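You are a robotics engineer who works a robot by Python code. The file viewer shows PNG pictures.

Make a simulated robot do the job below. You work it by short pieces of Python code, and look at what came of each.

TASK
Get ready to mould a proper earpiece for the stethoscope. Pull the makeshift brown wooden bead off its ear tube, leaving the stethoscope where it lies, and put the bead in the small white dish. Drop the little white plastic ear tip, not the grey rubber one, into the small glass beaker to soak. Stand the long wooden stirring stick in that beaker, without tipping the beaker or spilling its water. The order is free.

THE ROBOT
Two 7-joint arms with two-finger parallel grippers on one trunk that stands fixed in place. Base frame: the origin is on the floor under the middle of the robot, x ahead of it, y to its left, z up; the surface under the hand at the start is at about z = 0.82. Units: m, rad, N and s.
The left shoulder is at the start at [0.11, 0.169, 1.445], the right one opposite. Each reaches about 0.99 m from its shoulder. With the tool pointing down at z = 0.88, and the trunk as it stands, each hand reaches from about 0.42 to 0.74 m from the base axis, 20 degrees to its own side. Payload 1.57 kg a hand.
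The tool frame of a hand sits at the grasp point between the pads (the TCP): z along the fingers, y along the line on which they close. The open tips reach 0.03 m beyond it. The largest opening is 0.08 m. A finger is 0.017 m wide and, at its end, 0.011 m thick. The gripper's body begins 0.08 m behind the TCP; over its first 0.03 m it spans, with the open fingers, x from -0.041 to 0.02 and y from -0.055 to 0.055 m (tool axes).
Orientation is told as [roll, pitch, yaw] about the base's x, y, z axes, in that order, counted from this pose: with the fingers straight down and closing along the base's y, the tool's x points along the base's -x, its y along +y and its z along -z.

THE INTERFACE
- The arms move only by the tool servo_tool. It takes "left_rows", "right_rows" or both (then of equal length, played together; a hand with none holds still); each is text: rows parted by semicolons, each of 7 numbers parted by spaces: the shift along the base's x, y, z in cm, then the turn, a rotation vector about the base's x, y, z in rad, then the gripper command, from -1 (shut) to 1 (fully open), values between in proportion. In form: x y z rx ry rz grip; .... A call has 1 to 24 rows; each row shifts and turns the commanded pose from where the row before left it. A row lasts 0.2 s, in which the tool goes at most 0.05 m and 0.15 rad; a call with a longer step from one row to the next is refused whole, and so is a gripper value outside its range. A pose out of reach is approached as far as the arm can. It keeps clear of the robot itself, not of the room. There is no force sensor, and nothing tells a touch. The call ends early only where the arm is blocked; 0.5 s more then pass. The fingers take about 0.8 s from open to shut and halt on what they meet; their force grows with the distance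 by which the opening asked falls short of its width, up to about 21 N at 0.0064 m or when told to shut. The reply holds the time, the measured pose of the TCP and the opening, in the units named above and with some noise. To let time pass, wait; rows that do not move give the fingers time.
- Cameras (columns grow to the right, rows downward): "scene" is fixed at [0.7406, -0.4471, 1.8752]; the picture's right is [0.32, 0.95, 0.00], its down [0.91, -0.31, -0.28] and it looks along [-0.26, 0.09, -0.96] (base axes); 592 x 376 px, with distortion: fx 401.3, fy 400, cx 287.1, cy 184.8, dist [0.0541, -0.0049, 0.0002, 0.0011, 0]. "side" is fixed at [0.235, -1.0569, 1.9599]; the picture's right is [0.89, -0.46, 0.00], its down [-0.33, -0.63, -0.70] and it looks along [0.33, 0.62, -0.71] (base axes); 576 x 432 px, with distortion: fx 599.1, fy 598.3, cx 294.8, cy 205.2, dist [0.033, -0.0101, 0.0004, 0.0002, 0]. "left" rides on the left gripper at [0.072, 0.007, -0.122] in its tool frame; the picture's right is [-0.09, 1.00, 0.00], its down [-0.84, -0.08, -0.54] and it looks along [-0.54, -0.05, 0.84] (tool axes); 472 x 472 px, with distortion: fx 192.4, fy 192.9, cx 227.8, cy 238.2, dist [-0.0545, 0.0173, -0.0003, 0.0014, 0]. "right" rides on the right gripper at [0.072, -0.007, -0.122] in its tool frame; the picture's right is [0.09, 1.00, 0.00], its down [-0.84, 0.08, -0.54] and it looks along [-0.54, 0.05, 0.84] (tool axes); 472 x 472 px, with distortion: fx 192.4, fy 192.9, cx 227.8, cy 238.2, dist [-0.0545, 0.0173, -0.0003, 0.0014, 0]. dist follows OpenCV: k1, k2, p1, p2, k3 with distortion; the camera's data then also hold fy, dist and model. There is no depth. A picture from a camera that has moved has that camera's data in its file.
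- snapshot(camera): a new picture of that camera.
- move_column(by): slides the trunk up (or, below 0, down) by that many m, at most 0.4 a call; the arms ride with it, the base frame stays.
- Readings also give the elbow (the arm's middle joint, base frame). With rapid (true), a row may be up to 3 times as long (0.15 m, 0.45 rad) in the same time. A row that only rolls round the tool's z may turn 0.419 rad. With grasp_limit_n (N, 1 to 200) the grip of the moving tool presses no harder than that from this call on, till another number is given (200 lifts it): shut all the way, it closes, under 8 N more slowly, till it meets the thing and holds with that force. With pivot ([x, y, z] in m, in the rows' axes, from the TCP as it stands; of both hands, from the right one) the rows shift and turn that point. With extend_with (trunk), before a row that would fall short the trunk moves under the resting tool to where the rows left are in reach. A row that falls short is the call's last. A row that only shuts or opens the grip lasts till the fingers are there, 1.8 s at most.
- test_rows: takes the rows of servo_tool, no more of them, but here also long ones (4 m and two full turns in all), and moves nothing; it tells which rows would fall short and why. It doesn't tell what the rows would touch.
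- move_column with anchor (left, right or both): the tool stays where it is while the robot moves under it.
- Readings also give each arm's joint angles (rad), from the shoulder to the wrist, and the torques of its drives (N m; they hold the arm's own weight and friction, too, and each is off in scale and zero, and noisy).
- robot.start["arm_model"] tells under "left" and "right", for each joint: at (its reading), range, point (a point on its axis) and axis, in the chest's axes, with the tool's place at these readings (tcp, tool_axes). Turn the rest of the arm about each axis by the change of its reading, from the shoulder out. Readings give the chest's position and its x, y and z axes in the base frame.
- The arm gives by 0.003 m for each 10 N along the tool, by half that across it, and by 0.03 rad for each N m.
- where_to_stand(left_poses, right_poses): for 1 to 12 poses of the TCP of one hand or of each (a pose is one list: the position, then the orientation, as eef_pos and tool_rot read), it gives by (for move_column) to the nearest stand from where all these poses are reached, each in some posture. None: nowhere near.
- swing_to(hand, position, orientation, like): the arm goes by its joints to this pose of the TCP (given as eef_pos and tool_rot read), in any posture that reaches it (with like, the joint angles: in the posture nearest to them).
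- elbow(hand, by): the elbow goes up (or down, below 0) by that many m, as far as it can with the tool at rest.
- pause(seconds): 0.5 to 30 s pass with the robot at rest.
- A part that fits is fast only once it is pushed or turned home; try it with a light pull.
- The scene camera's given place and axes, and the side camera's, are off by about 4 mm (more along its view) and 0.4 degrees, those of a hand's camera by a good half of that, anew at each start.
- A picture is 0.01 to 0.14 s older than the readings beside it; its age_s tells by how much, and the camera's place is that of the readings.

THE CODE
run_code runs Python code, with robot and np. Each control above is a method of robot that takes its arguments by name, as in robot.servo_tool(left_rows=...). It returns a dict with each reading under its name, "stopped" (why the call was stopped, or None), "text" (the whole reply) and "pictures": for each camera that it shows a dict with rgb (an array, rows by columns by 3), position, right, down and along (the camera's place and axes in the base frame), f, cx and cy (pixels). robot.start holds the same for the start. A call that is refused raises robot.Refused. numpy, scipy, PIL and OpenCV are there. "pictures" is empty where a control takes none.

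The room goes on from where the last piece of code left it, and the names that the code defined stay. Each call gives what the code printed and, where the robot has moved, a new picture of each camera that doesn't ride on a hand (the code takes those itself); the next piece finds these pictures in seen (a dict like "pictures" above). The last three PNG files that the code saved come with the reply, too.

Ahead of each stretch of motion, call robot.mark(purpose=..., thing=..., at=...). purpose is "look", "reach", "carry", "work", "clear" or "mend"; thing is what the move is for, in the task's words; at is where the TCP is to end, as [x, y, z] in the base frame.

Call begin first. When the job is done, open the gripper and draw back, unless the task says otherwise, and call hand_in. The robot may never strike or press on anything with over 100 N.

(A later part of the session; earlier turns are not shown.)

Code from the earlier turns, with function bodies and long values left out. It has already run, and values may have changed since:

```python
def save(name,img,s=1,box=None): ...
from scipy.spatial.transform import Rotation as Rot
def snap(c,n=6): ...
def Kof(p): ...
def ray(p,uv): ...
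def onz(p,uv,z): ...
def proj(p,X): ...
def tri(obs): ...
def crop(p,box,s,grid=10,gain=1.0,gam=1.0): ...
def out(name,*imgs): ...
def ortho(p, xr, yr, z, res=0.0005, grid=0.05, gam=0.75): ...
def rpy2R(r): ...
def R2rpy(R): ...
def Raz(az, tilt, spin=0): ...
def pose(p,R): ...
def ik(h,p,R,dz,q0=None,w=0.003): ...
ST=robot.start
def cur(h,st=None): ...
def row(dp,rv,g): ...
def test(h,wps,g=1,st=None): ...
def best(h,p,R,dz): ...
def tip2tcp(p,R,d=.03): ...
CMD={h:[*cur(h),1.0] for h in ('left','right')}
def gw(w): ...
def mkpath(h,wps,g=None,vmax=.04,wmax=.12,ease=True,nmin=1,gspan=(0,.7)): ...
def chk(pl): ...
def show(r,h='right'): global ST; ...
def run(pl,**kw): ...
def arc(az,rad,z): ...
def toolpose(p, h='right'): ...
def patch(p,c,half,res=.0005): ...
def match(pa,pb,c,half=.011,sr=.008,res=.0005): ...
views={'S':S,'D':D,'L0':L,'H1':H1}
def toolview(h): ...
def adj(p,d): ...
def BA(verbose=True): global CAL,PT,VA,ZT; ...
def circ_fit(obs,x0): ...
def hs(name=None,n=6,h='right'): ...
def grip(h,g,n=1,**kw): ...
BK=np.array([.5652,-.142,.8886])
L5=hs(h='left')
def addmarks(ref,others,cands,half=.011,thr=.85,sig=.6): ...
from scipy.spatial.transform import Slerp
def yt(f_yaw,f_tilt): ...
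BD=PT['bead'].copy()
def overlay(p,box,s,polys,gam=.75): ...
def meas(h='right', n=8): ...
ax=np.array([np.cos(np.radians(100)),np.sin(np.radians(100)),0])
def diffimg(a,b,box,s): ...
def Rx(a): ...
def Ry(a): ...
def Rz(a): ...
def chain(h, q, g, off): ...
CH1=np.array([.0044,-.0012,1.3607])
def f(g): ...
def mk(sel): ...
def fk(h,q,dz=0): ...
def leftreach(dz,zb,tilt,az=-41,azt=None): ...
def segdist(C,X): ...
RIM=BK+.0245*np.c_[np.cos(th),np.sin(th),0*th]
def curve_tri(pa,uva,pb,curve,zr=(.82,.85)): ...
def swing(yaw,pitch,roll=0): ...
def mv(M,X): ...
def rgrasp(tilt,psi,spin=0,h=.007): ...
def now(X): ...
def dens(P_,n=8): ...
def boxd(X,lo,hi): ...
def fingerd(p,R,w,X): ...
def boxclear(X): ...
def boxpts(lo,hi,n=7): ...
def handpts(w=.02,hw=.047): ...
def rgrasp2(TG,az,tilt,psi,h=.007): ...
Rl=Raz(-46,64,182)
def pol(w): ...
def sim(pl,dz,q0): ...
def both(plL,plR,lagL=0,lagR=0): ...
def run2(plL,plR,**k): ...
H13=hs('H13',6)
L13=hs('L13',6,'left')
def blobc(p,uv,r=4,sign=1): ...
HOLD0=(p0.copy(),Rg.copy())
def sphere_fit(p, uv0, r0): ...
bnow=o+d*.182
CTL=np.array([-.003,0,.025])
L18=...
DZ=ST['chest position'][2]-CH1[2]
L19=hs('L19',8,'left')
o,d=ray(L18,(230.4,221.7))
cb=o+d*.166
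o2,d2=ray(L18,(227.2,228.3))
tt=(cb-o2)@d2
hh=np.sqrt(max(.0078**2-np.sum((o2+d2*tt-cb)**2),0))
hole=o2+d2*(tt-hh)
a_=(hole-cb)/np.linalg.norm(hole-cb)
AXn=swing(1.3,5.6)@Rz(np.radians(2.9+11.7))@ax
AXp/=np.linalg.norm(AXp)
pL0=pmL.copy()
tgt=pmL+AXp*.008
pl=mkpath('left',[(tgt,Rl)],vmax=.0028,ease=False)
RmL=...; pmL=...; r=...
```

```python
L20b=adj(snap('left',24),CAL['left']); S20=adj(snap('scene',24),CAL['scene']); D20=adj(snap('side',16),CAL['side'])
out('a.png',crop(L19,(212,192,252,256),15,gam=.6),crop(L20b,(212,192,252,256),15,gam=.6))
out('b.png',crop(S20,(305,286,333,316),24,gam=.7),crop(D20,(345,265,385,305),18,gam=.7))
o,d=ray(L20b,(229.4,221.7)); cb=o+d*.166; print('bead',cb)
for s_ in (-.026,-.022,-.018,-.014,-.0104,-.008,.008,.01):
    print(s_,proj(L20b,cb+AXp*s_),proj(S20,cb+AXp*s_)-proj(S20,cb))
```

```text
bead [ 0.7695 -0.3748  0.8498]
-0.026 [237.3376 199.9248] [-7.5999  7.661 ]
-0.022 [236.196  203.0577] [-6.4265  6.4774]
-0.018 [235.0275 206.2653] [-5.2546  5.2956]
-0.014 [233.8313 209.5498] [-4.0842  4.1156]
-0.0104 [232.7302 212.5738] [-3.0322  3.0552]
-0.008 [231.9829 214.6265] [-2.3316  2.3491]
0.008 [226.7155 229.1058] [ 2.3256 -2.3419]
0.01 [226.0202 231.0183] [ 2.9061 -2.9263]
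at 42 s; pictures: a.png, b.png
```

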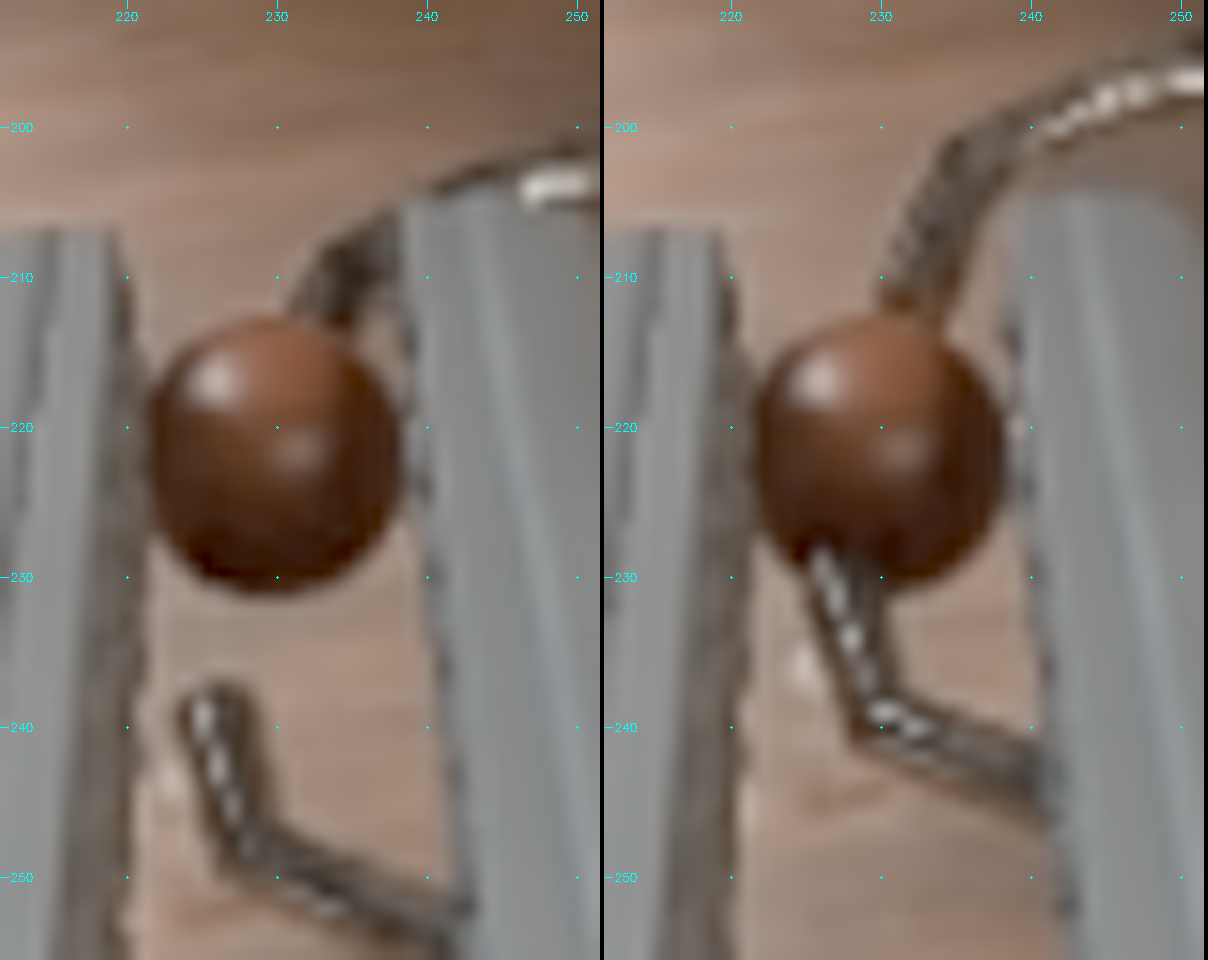

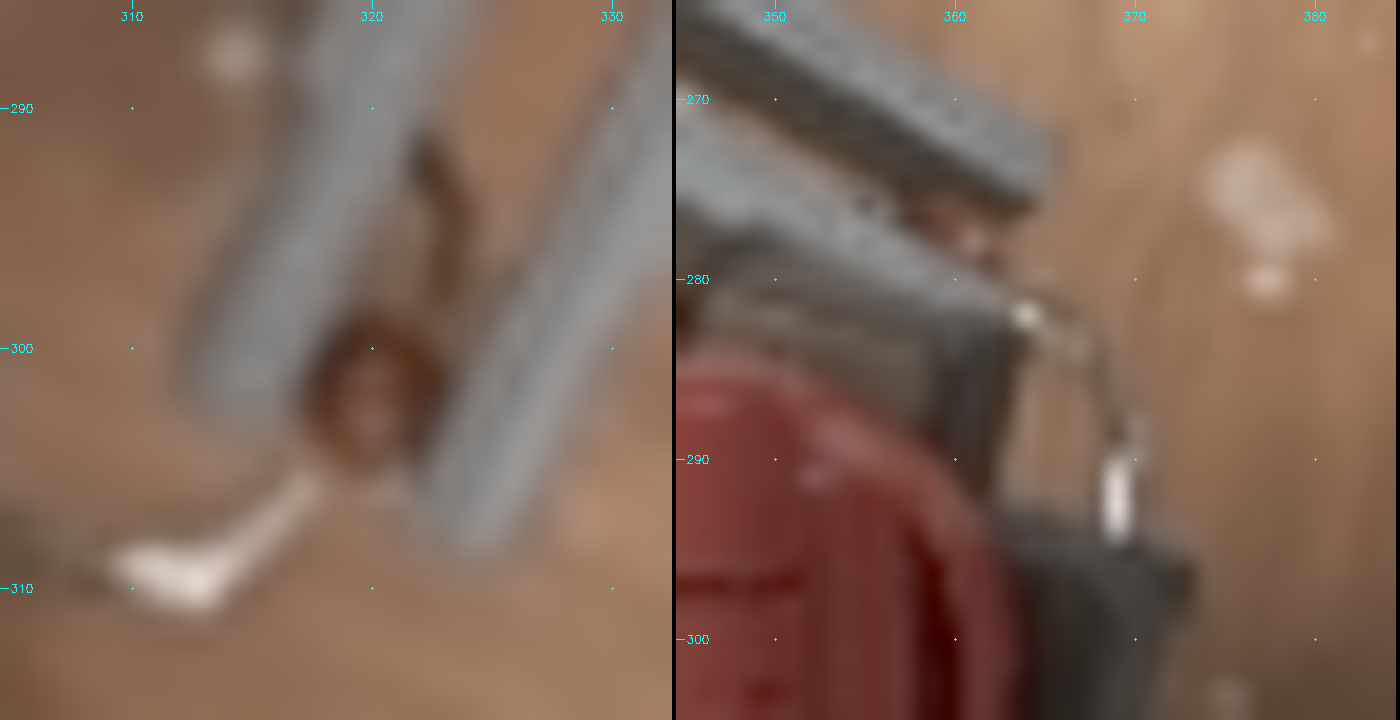

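```python
CMD['left'][0]=pmL.copy(); pL1=pmL.copy()
rows=[row(AXp*.001+[0,0,.0008],[0]*3,-1),row([0,0,.0022],[0]*3,-1),row([0,0,.003],[0]*3,-1)]
tgt=pmL+AXp*.001+[0,0,.006]
pl=dict(h='left',rows=rows,end=[tgt,Rl,-1])
robot.mark(purpose='work',thing='brown wooden bead',at=tgt.tolist())
r=run(pl); show(r,'right')
H21=hs('H21',8); L21=hs('L21',8,'left'); pmL,RmL=meas('left'); print('moved',pmL-pL1)
out('b.png',crop(L20b,(205,185,265,256),12,gam=.6),crop(L21,(205,185,265,256),12,gam=.6))
out('a.png',crop(H21,(200,190,320,290),8,gam=.6),crop(adj(snap('scene',8),CAL['scene']),(290,270,350,330),12,gam=.7))
```

```text
t 42.7 stopped None tcp [ 0.7527 -0.36    0.8694] err [-1.3 -0.2 -1. ] roterr [ 0.006 -0.004  0.002] w 0.0143
  q [-0.97, 0.511, 0.225, 0.026, 0.469, -0.197, 2.59] tau [-1.2, 14.39, 2.58, 5.94, 0.44, 0.77, 0.19] elbow [0.4267, -0.0979, 0.9815] chest [0.0037, -0.0021, 1.0613]
t 42.7 stopped None tcp [ 0.7371 -0.4336  0.8688] err [-0.7  1.3 -1. ] roterr [ 0.001  0.005 -0.003] w 0.0039
  q [0.154, 0.525, 0.365, 0.093, 0.766, -0.578, -1.398] tau [-0.12, 14.79, -0.23, 3.31, 1.34, 0.2, -0.12] elbow [0.4367, -0.3966, 1.0185] chest [0.0037, -0.0021, 1.0613]
moved [-0.      0.001   0.0055]
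at 43 s; pictures: scene, side, b.png, a.png
```

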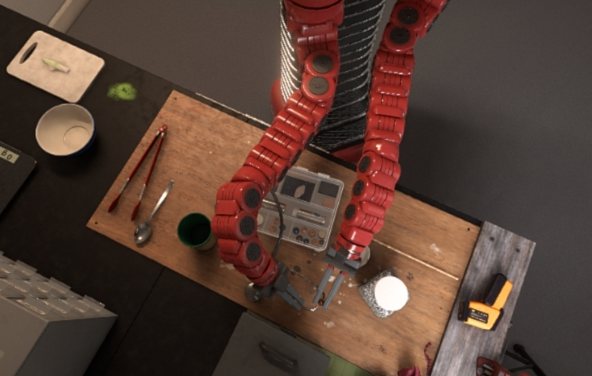

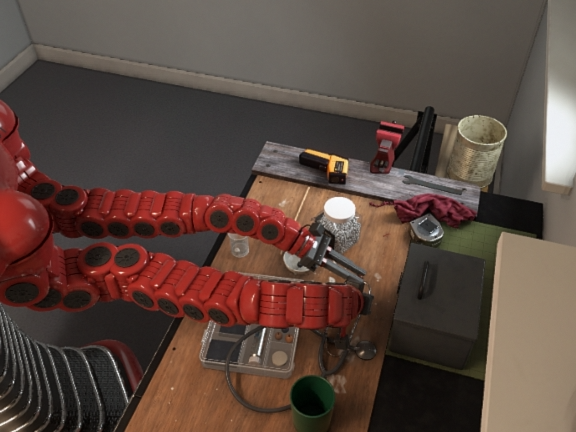

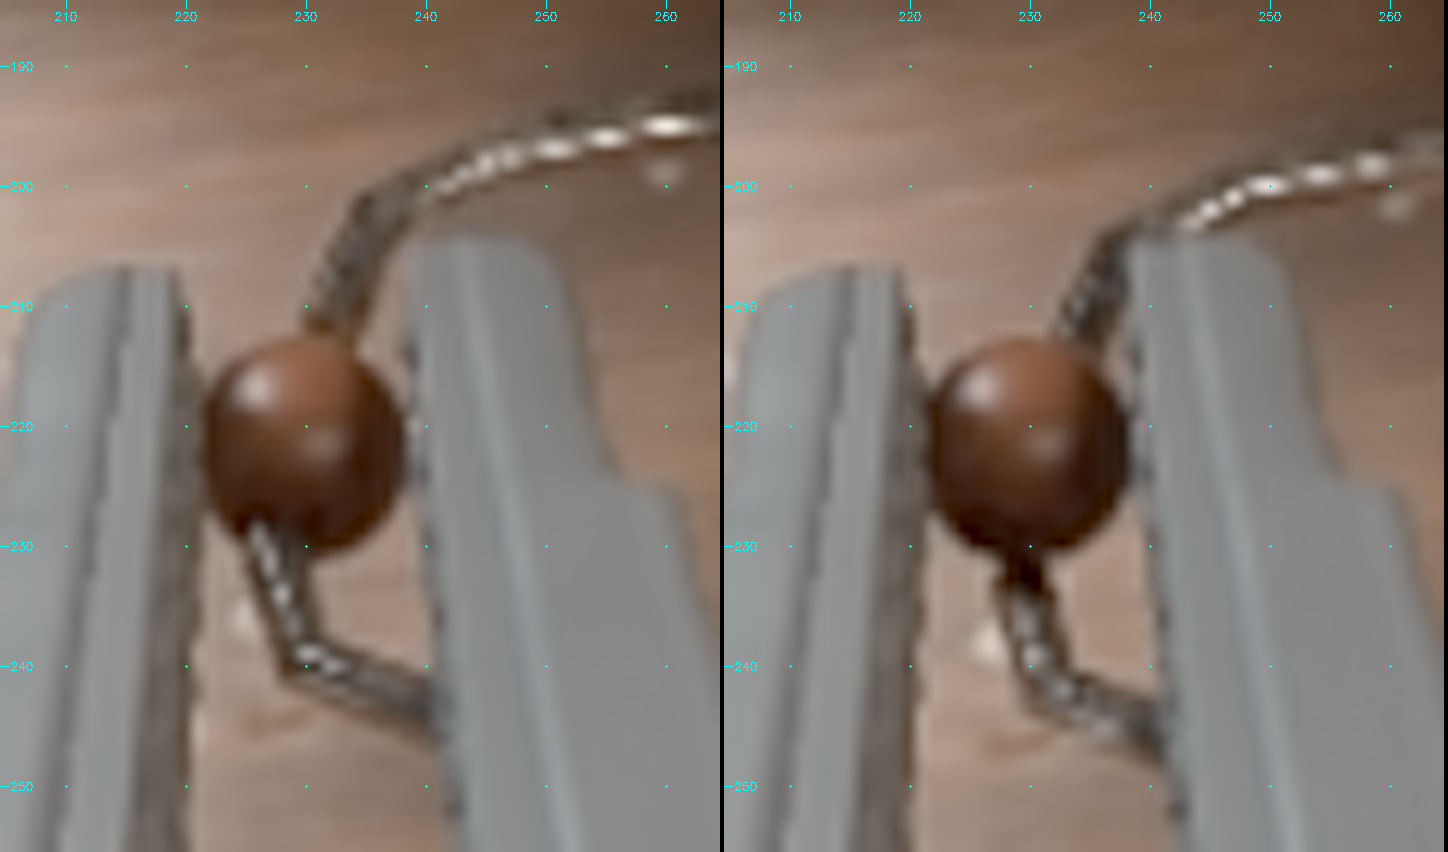

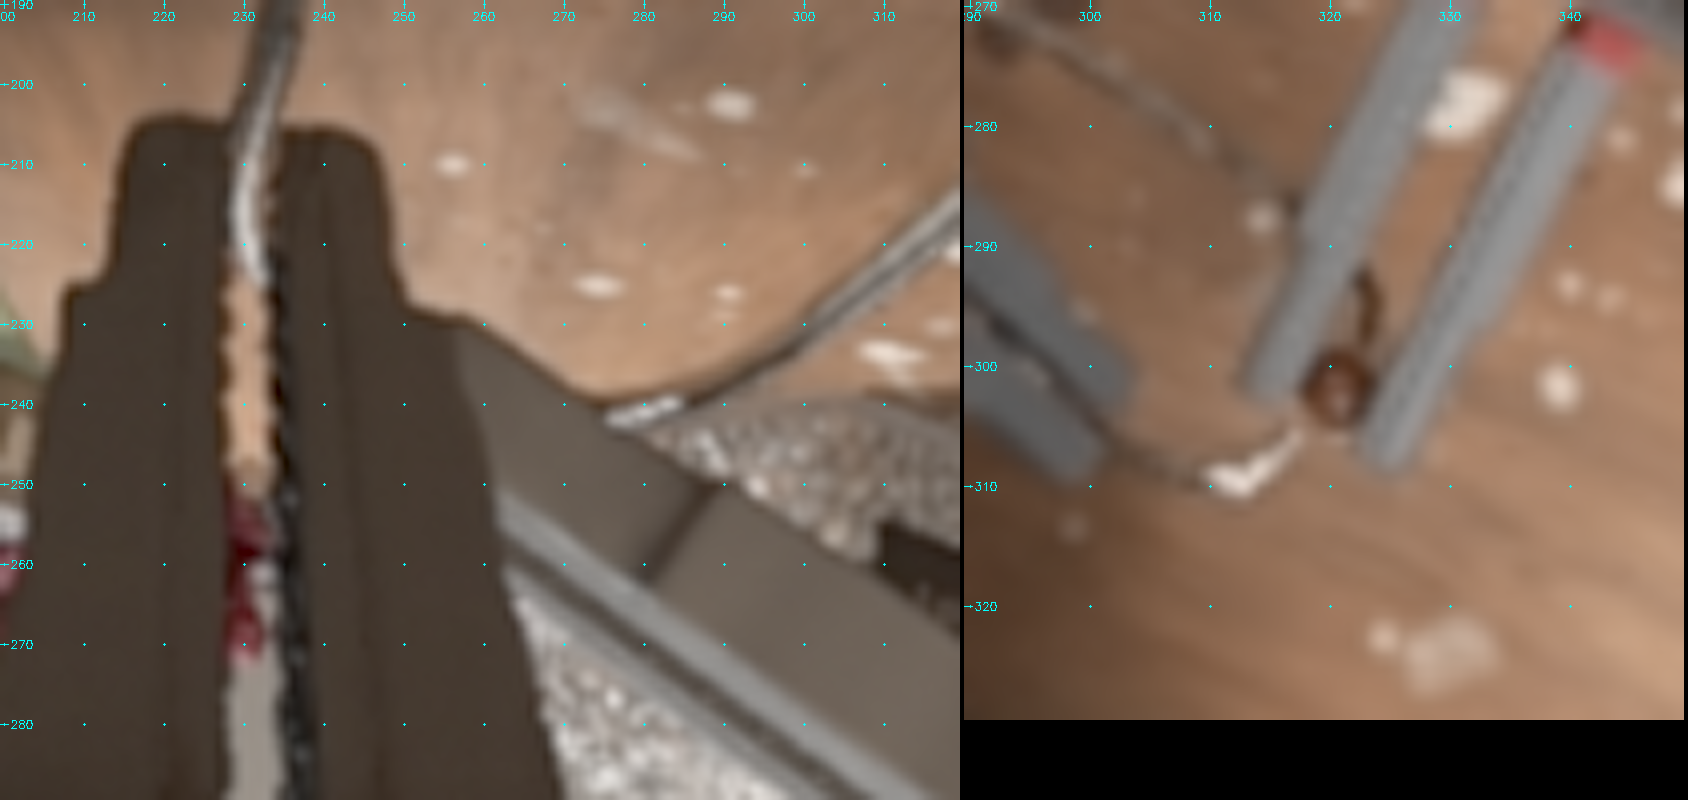

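```python
pv=np.array([.615,-.512,0])
HP4=handpts(.012,.046); parts={'body':slice(0,343),'fing':slice(343,471),'cam':slice(471,814),'wrist':slice(814,None)}
for a in (-9,-10,-11,-12,-13,-14):
    Mz=Rz(np.radians(a)); X=pv+(HOLD0[0]+HP4@HOLD0[1].T-pv)@Mz.T
    bb_=pv+Mz@(np.array([.7762,-.387,.8264])-pv)
    print(a,{k:round(boxclear(X[s_]),4) for k,s_ in parts.items()},'tip off',np.linalg.norm((bb_-BD)[:2]).round(4))
out('a.png',crop(VA['H6'],(165,180,310,240),7,gam=.6))
out('b.png',crop(H13,(90,20,220,230),4,gam=.6),crop(VA['L13'] if 'L13' in VA else L13,(180,160,350,260),5,gam=.6))
```

```text
Traceback (most recent call last):
  File "code56", line 7, in <module>
    print(a,{k:round(boxclear(X[s_]),4) for k,s_ in parts.items()},'tip off',np.linalg.norm((bb_-BD)[:2]).round(4))
                     ~~~~~~~~^^^^^^^
  File "code38", line 6, in boxclear
    return boxd(Y,np.array([-.004,0,.8]),np.array([.17,Lb,.947])).min()
           ~~~~~~~~~~~~~~~~~~~~~~~~~~~~~~~~~~~~~~~~~~~~~~~~~~~~~~~~~~^^
ValueError: zero-size array to reduction operation minimum which has no identity
at 43 s; pictures: none, as the robot has not moved
```

```python
parts={'body':slice(0,343),'fing':slice(343,471),'cam':slice(471,535),'wrist':slice(535,None)}
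for a in (-9,-10,-11,-12,-13,-14):
    Mz=Rz(np.radians(a)); X=pv+(HOLD0[0]+HP4@HOLD0[1].T-pv)@Mz.T
    bb_=pv+Mz@(np.array([.7762,-.387,.8264])-pv)
    print(a,{k:float(round(boxclear(X[s_]),4)) for k,s_ in parts.items()},'tip off',np.linalg.norm((bb_-BD)[:2]).round(4))
out('a.png',crop(VA['H6'],(165,180,310,240),7,gam=.6))
out('b.png',crop(H13,(90,20,220,230),4,gam=.6),crop(L13,(180,160,350,260),5,gam=.6))
out('c.png',crop(L21,(200,0,472,260),3,gam=.6),crop(H21,(0,0,260,300),3,gam=.6))
```

```text
-9 {'body': 0.0161, 'fing': 0.0167, 'cam': 0.0645, 'wrist': 0.0376} tip off 0.0174
-10 {'body': 0.0142, 'fing': 0.014, 'cam': 0.0644, 'wrist': 0.0368} tip off 0.0138
-11 {'body': 0.0123, 'fing': 0.0113, 'cam': 0.0644, 'wrist': 0.036} tip off 0.0103
-12 {'body': 0.0104, 'fing': 0.0087, 'cam': 0.0644, 'wrist': 0.0352} tip off 0.0069
-13 {'body': 0.0086, 'fing': 0.0061, 'cam': 0.0644, 'wrist': 0.0346} tip off 0.0036
-14 {'body': 0.0068, 'fing': 0.0035, 'cam': 0.0644, 'wrist': 0.034} tip off 0.0019
at 43 s; pictures: a.png, b.png, c.png
```

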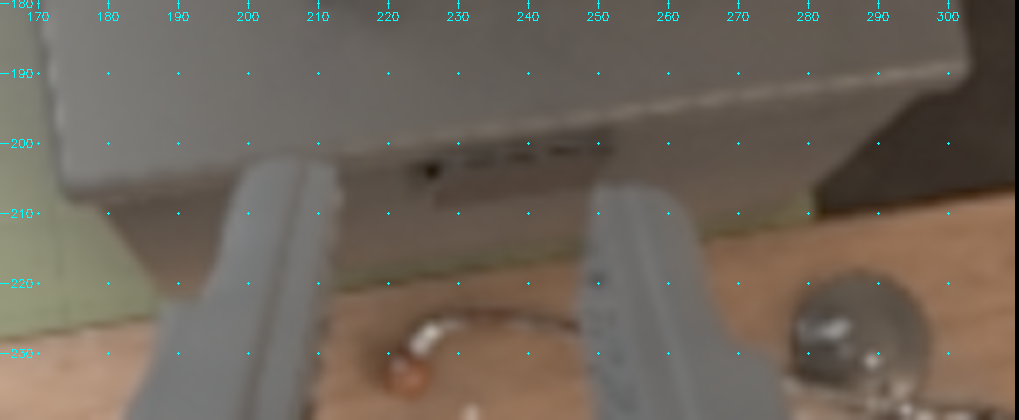

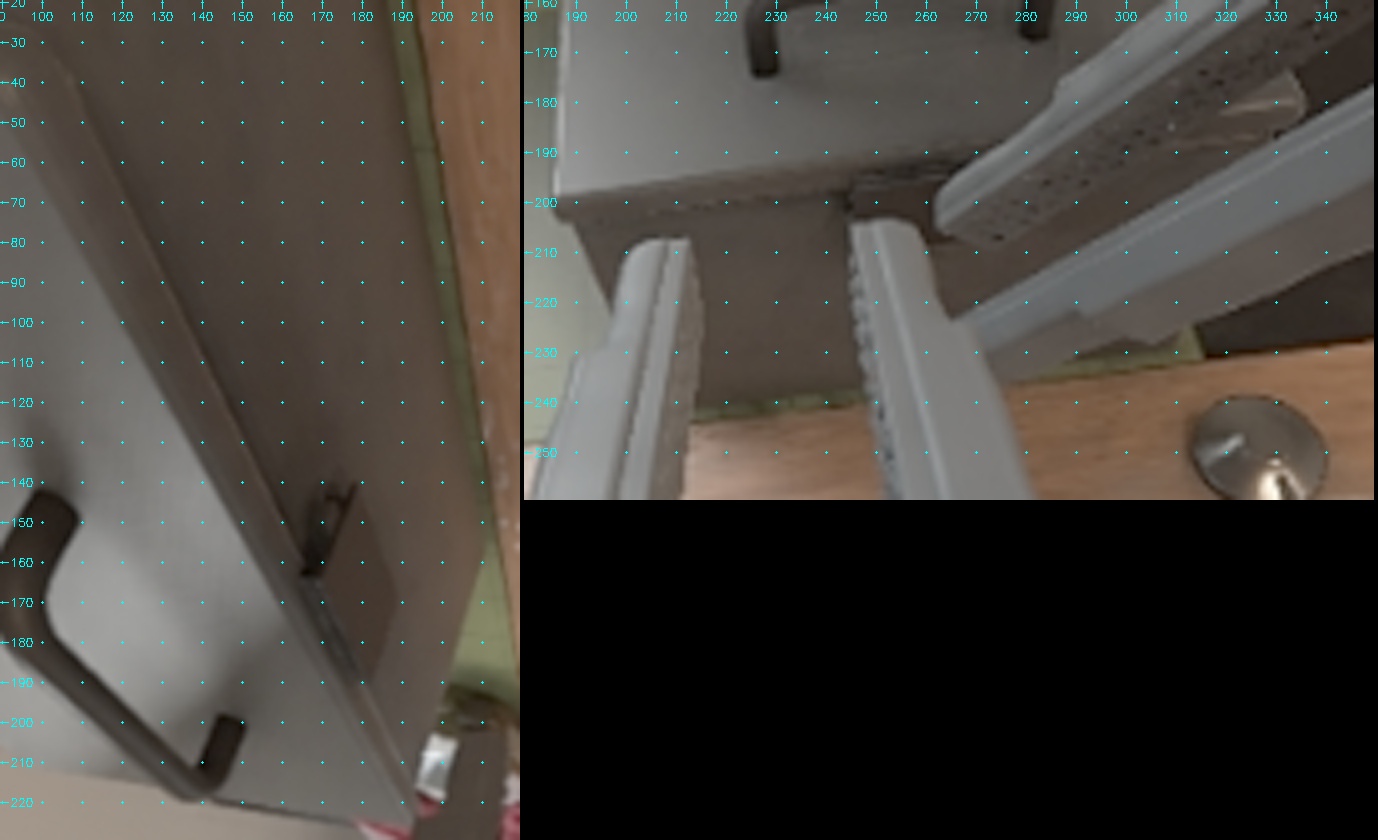

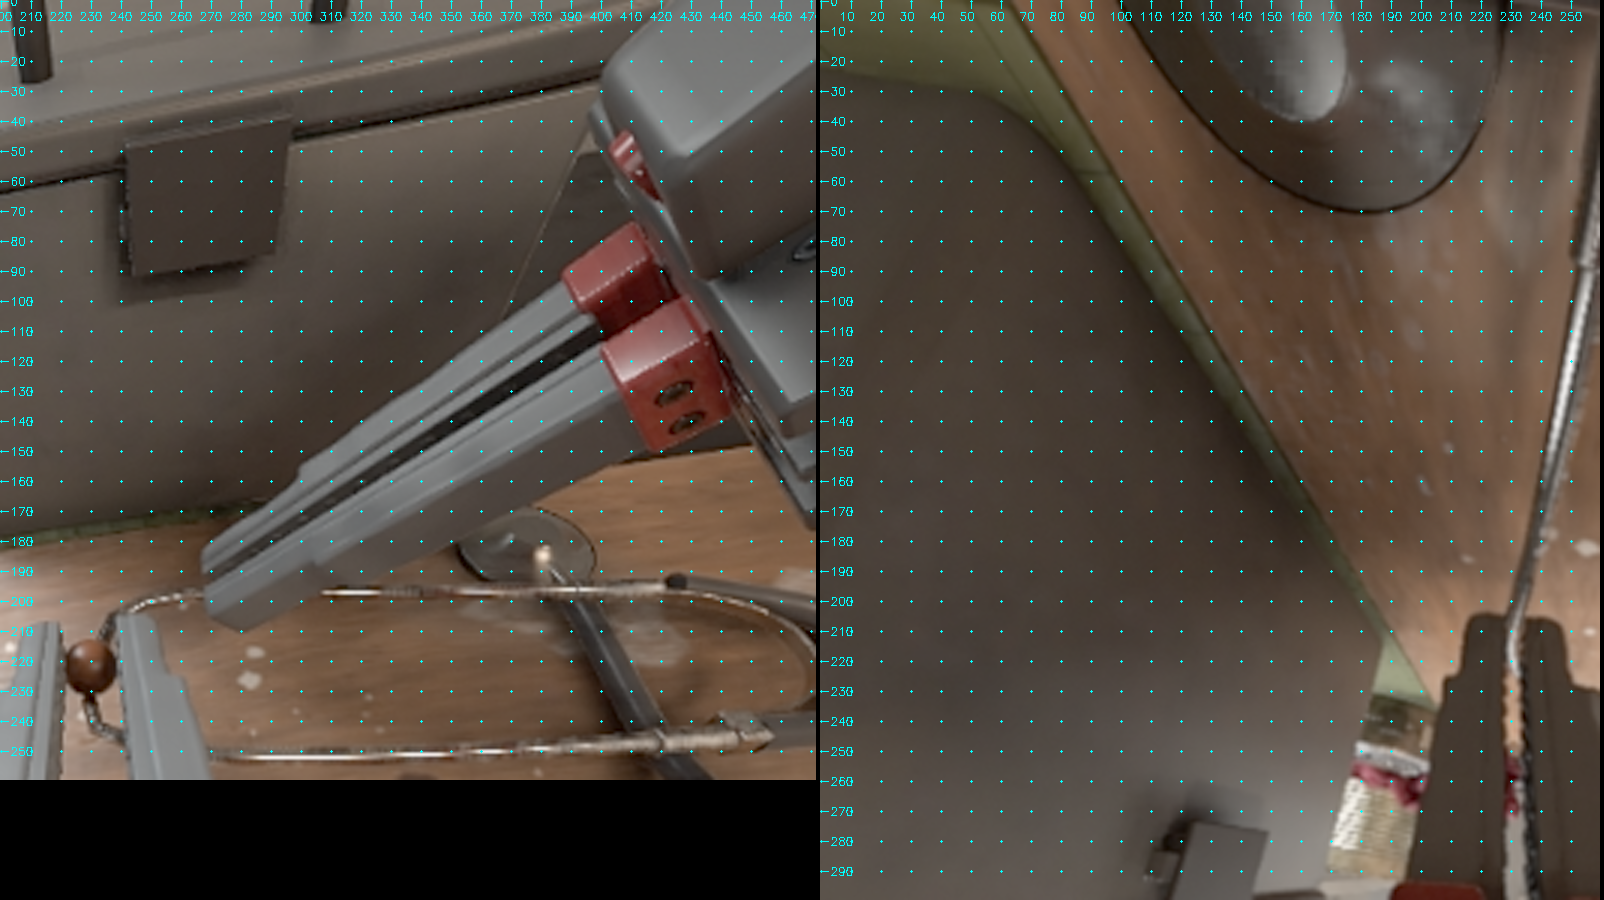

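```python
pmR,RmR=meas('right'); CMD['left'][0]=pmL.copy()
plL=mkpath('left',[(pmL+[-.002,.002,.035],Rl)],vmax=.012)
def back(a,dzz): Mz=Rz(np.radians(a)); return pv+Mz@(HOLD0[0]-pv)+[0,0,dzz],Mz@HOLD0[1]
pa,Ra=back(-4,.009); Ra=Slerp([0,1],Rot.from_matrix(np.array([Ra,Rz(np.radians(-4))@swing(0,5.6)@HOLD0[1]])))(.35).as_matrix()
plR=mkpath('right',[(pa,Ra),back(-8.5,.004),back(-11.5,.0022)],vmax=.009)
kw=both(plL,plR,lagR=2); r=robot.test_rows(**kw); print(len(plL['rows']),len(plR['rows']),r['text'],plR['P'].round(4))
if 'every row' in r['text']:
    robot.mark(purpose='carry',thing='brown wooden bead (left hand); stethoscope laid back (right hand)',at=plR['end'][0].tolist())
    r=run2(plL,plR,lagR=2)
    H22=hs('H22',8); L22=hs('L22',8,'left'); S22=adj(snap('scene',8),CAL['scene'])
    out('a.png',crop(L22,(180,140,400,300),5,gam=.7))
    out('b.png',diffimg(VA['S'],S22,(210,160,360,340),5),crop(H22,(100,100,360,360),3,gam=.6))
```

```text
4 5 every row is in reach [[ 0.7378 -0.4349  0.8698]
 [ 0.7411 -0.4374  0.8669]
 [ 0.7467 -0.4435  0.8617]
 [ 0.7508 -0.451   0.8574]
 [ 0.7542 -0.4596  0.8545]
 [ 0.7555 -0.4632  0.8537]]
t 44.6 stopped None tcp [ 0.7508 -0.3581  0.904 ] err [-1.6 -0.3 -0.8] roterr [ 0.006 -0.004  0.002] w 0.0143
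  q [-1.037, 0.532, 0.271, 0.03, 0.438, -0.222, 2.597] tau [-0.59, 13.96, 1.95, 5.86, 0.45, 0.68, 0.15] elbow [0.4233, -0.0967, 1.0042] chest [0.0037, -0.0021, 1.0613]
t 44.6 stopped None tcp [ 0.7549 -0.4633  0.8531] err [-0.6 -0.1 -0.6] roterr [0.001 0.002 0.002] w 0.0039
  q [0.15, 0.538, 0.33, 0.075, 0.564, -0.52, -1.23] tau [-0.27, 14.85, 0.03, 3.22, 1.03, 0.29, -0.11] elbow [0.4501, -0.3811, 1.0223] chest [0.0037, -0.0021, 1.0613]
at 45 s; pictures: scene, side, a.png, b.png
```

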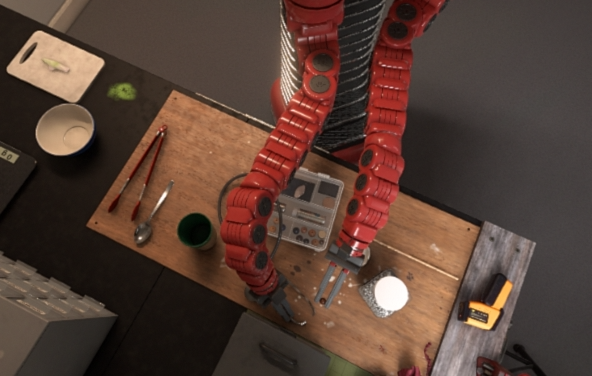

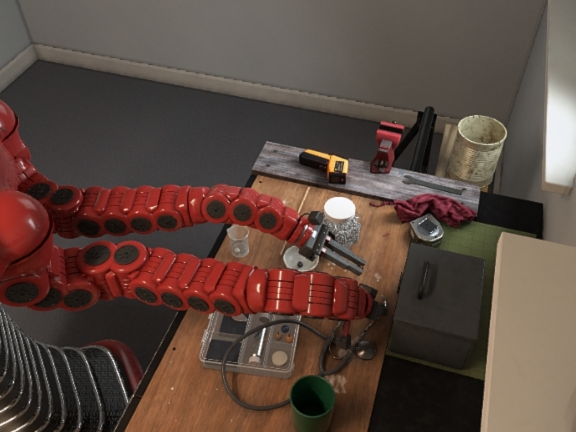

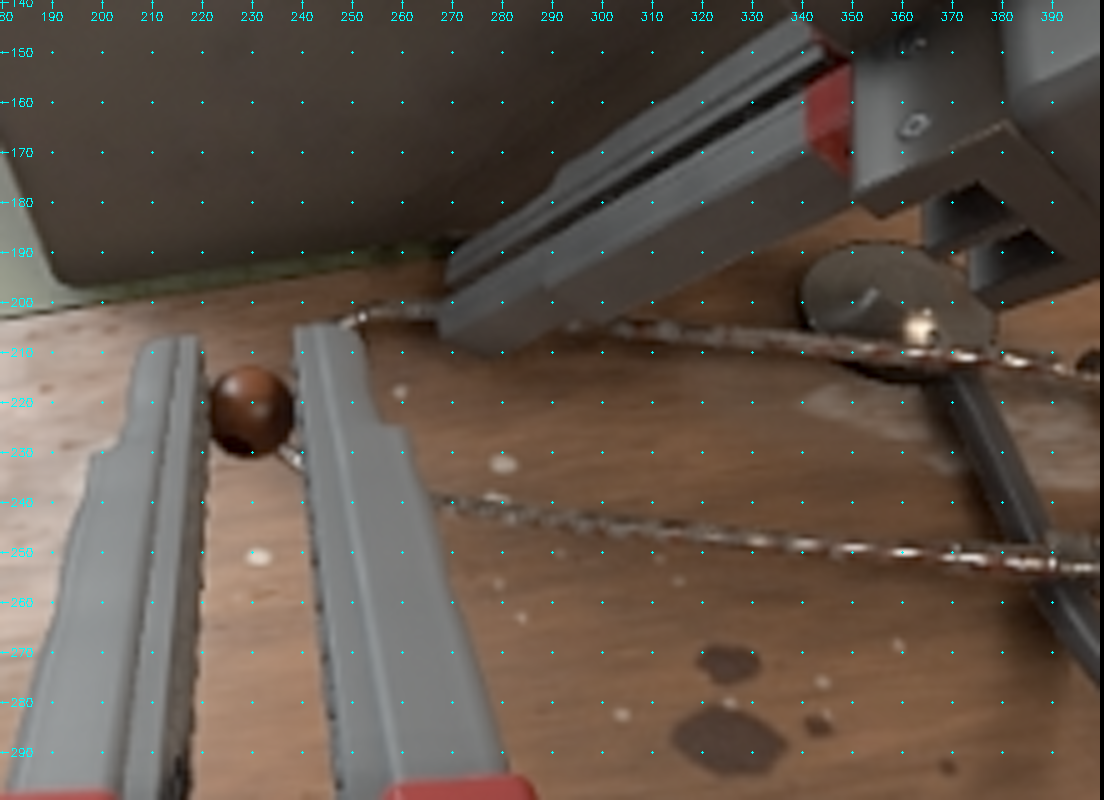

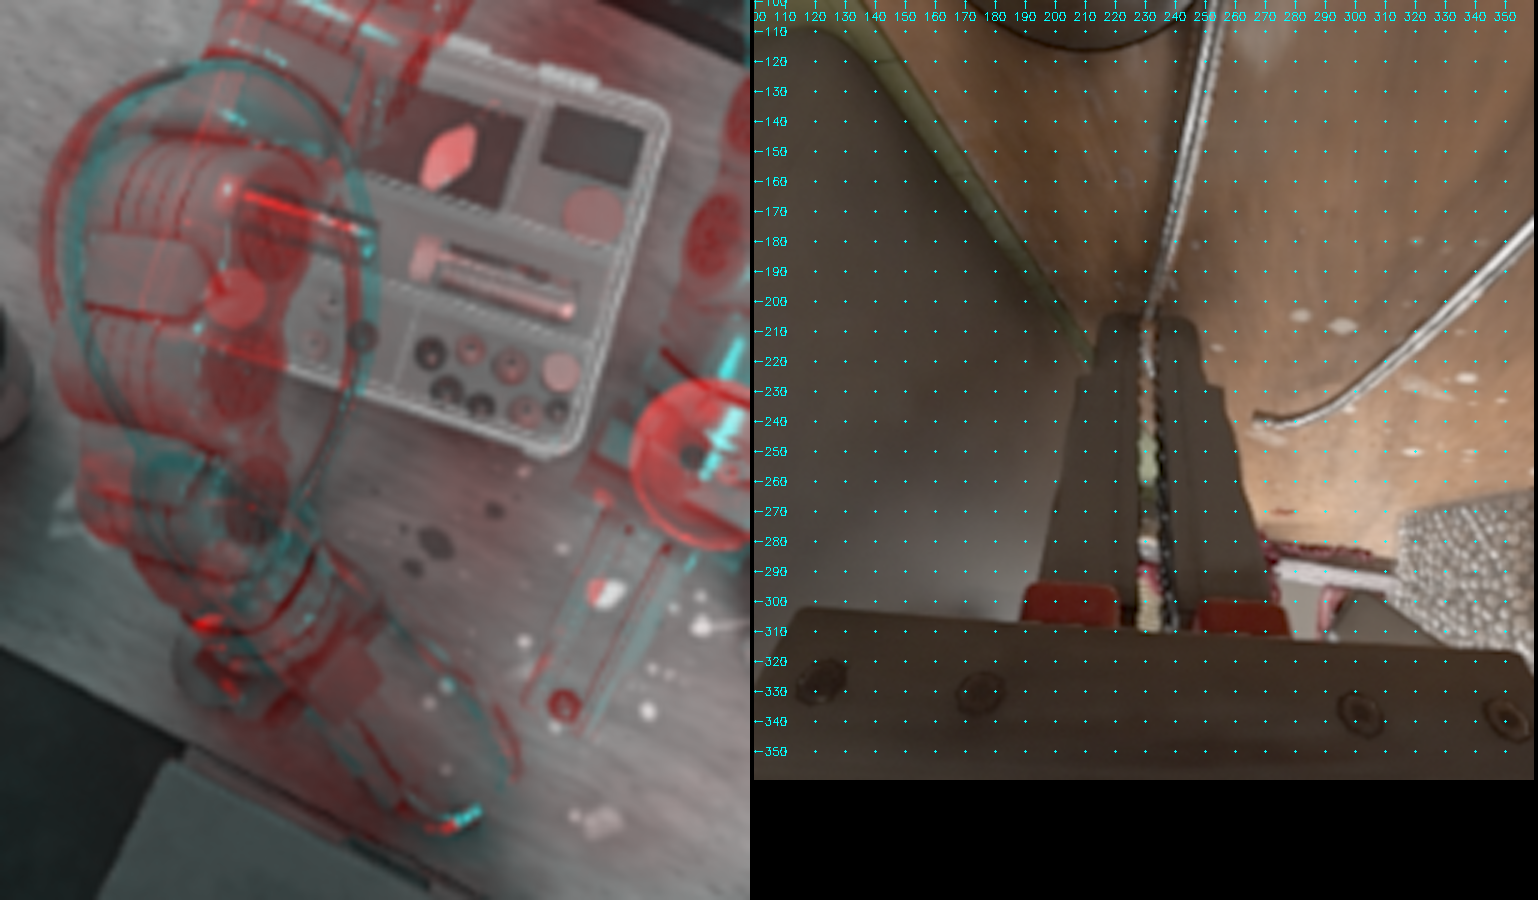

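```python
SA,SB=PT['stick0'].copy(),PT['stick1'].copy(); sdir=(SB-SA); sdir[2]=0; SLEN=np.linalg.norm(sdir); sdir/=SLEN; saz=np.degrees(np.arctan2(sdir[1],sdir[0])); print(SLEN,saz)
def best2(h,p,R,dz,seeds):
    o=[]
    for q0 in seeds:
        q,e,er=ik(h,np.array(p),R,dz,q0,w=.0005); o.append((round(float(e+.2*er),3),q))
    o.sort(key=lambda x:x[0]); return o[0]
sdR=[[0,.45,0,0,0,-.4,-1],[.6,.35,-.3,.2,.6,-.5,-1.2],[-.3,.3,.4,.2,.6,-.5,-1]]
for dz in (-.05,-.08,-.11,-.14,-.17):
    o=[]
    for tilt in (22,28,34):
        R=Raz(-40,tilt,180); e_,q=best2('left',np.array([.674,-.241,.845])-R@CTL,R,dz,[[-.7,.45,0,0,.2,-.3,2.7]]); o.append('L%d:%.3f'%(tilt,e_))
    for s_,tilt in ((.11,0),(.11,10),(.125,10),(.125,20)):
        R=Raz(saz,tilt); e_,q=best2('right',SA+sdir*s_-R[:,2]*.028,R,dz,sdR); o.append('S%.3f/%d:%.3f'%(s_,tilt,e_))
    for az in (45,65,85):
        R=Raz(az,68); d_=np.array([np.cos(np.radians(az))*.5,np.sin(np.radians(az))*.5,.866])
        for up in (0,.085):
            p=np.array([BK[0],BK[1],.824])-np.r_[d_[:2]*2*.016,0]+d_*.115+[0,0,up]-R[:,2]*.028
            e_,q=best2('right',p,R,dz,sdR); o.append('B%d/%d:%.3f(%.2f)'%(az,up*100,e_,fk('right',q,dz)[2][5:11,2].min()))
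    print(dz,' '.join(o))
```

```text
0.2517527625405608 45.023111954745794
-0.05 L22:0.000 L28:0.000 L34:0.000 S0.110/0:0.016 S0.110/10:0.000 S0.125/10:0.000 S0.125/20:0.000 B45/0:0.000(0.96) B45/8:0.000(0.97) B65/0:0.000(0.97) B65/8:0.000(1.01) B85/0:0.000(1.07) B85/8:0.000(1.04)
-0.08 L22:0.000 L28:0.000 L34:0.000 S0.110/0:0.009 S0.110/10:0.000 S0.125/10:0.000 S0.125/20:0.000 B45/0:0.000(0.93) B45/8:0.000(0.95) B65/0:0.000(0.96) B65/8:0.000(0.99) B85/0:0.000(1.09) B85/8:0.000(1.02)
-0.11 L22:0.000 L28:0.000 L34:0.000 S0.110/0:0.004 S0.110/10:0.000 S0.125/10:0.000 S0.125/20:0.000 B45/0:0.000(0.90) B45/8:0.000(0.93) B65/0:0.000(0.94) B65/8:0.000(0.97) B85/0:0.000(0.97) B85/8:0.000(1.01)
-0.14 L22:0.000 L28:0.000 L34:0.000 S0.110/0:0.000 S0.110/10:0.000 S0.125/10:0.000 S0.125/20:0.000 B45/0:0.000(0.88) B45/8:0.000(0.91) B65/0:0.000(0.92) B65/8:0.000(0.94) B85/0:0.000(0.95) B85/8:0.000(0.99)
-0.17 L22:0.000 L28:0.000 L34:0.000 S0.110/0:0.000 S0.110/10:0.000 S0.125/10:0.000 S0.125/20:0.000 B45/0:0.000(0.86) B45/8:0.000(0.90) B65/0:0.000(0.90) B65/8:0.000(0.92) B85/0:0.000(0.94) B85/8:0.000(0.97)
at 45 s; pictures: none, as the robot has not moved
```

```python
pmR,RmR=meas('right'); CMD['right'][0]=pmR.copy(); Rc=CMD['right'][1]
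robot.mark(purpose='clear',thing='stethoscope',at=(pmR+[-.008,.006,.035]).tolist())
CMD['right'][2]=gw(.016)
pl=mkpath('right',[(pmR+[-.001,.001,.016],Rc),(pmR+[-.008,.006,.035],Rc)],vmax=.014)
pl['rows']=[row([0]*3,[0]*3,gw(.016))]+pl['rows']
r=chk(pl)
if 'every row' in r['text']:
    r=run(pl)
    H23=hs('H23',6); L23=hs('L23',6,'left')
    out('a.png',crop(L23,(180,140,400,300),4,gam=.7),crop(H23,(130,100,360,300),3,gam=.6))
    p,R=cur('right'); print('box clearance on the way up',[round(float(boxclear(p+[0,0,u]+HP4@R.T)),3) for u in (0,.03,.06,.09)])
```

```text
5 rows: every row is in reach
t 46.2 stopped None tcp [ 0.7458 -0.4567  0.8867] err [-1.4  1.4 -1.4] roterr [ 0.     0.002 -0.002] w 0.0157
  q [0.099, 0.543, 0.365, 0.105, 0.564, -0.559, -1.182] tau [0.42, 13.83, -0.16, 3.2, 0.84, 0.32, -0.09] elbow [0.448, -0.3765, 1.0374] chest [0.0036, -0.002, 1.0613]
box clearance on the way up [0.022, 0.022, 0.022, 0.025]
at 46 s; pictures: scene, side, a.png
```

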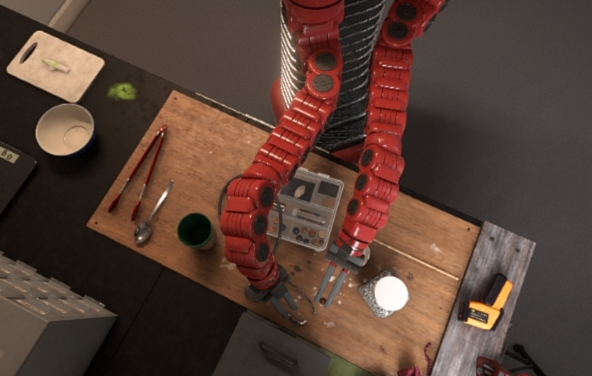

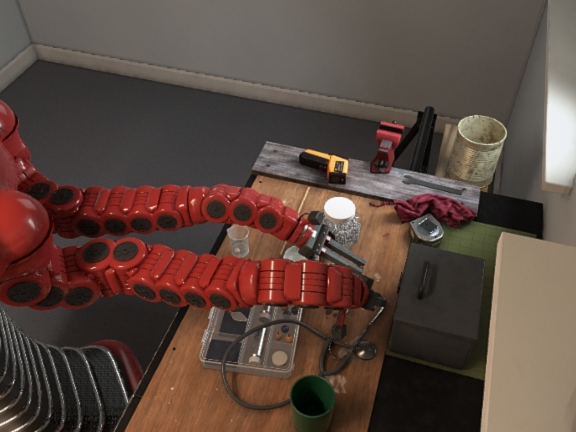

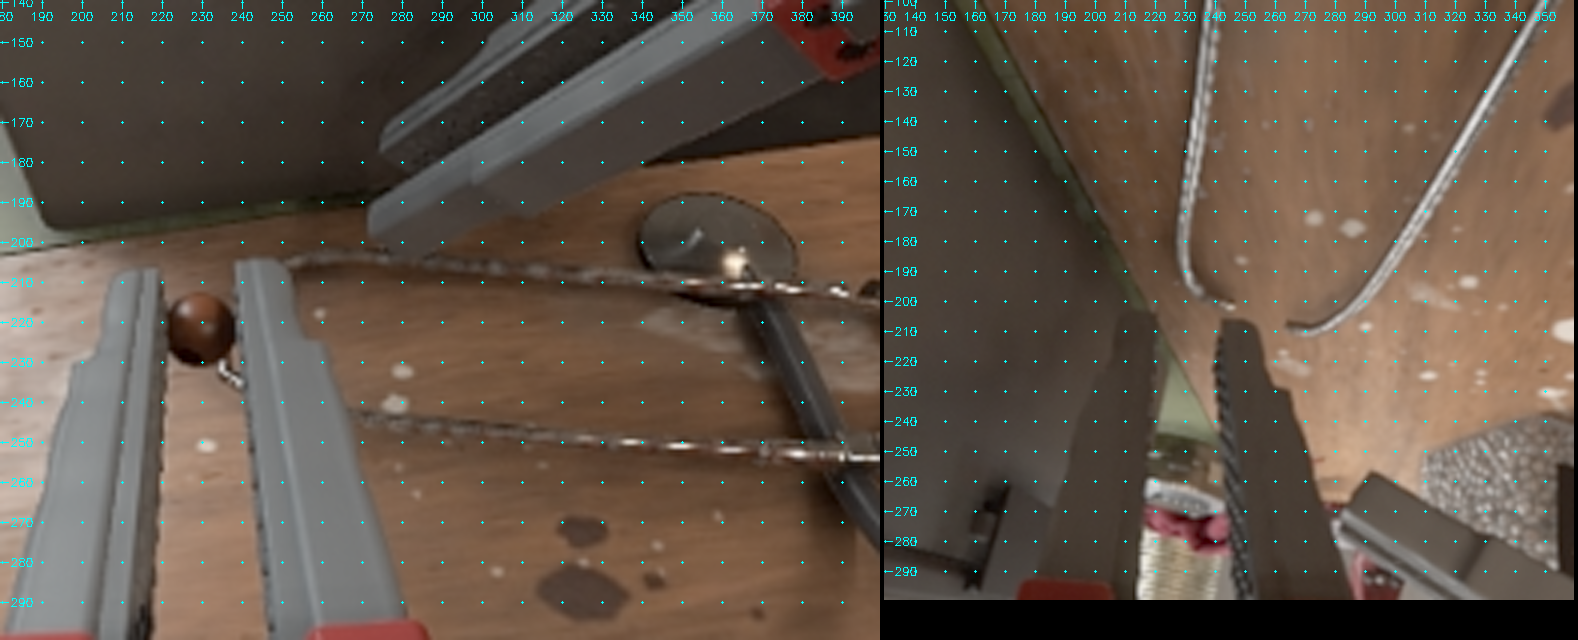

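```python
robot.mark(purpose='carry',thing='brown wooden bead',at=(CMD['left'][0]+[0,0,.24]).tolist())
r=robot.move_column(by=.24)
for h_ in CMD: CMD[h_][0]=CMD[h_][0]+[0,0,.24]
show(r,'left'); show(r,'right'); DZ=r['chest position'][2]-CH1[2]
L24=hs('L24',6,'left'); H24=hs('H24',6); D24=adj(snap('side',8),CAL['side'])
out('a.png',crop(L24,(0,0,472,472),1.7,grid=50,gam=.8),crop(H24,(0,0,472,472),1.7,grid=50,gam=.8))
print('grey',tri([(L5,(86,151.5)),(D24,(299.5,264))]))
out('b.png',crop(L5,(60,125,120,185),10),crop(D24,(275,235,325,280),12))
```

```text
t 49.6 stopped None tcp [ 0.75   -0.3578  1.1435] err [-2.4  0.  -1.3] roterr [ 0.008 -0.004  0.002] w 0.0143
  q [-1.04, 0.531, 0.272, 0.031, 0.435, -0.223, 2.601] tau [-1.21, 14.29, 2.36, 5.06, 0.59, 0.74, 0.2] elbow [0.4243, -0.0996, 1.2404] chest [0.0043, -0.0024, 1.3014]
t 49.6 stopped None tcp [ 0.7474 -0.4566  1.127 ] err [ 0.2  1.5 -1.1] roterr [-0.002  0.002 -0.002] w 0.0157
  q [0.096, 0.545, 0.368, 0.103, 0.56, -0.559, -1.185] tau [-0.55, 14.03, -0.38, 2.9, 0.98, 0.37, -0.09] elbow [0.4494, -0.3723, 1.2768] chest [0.0043, -0.0024, 1.3014]
grey (array([ 0.6712, -0.2622,  0.8357]), [0.0015, 0.0015])
at 50 s; pictures: scene, side, a.png, b.png
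```

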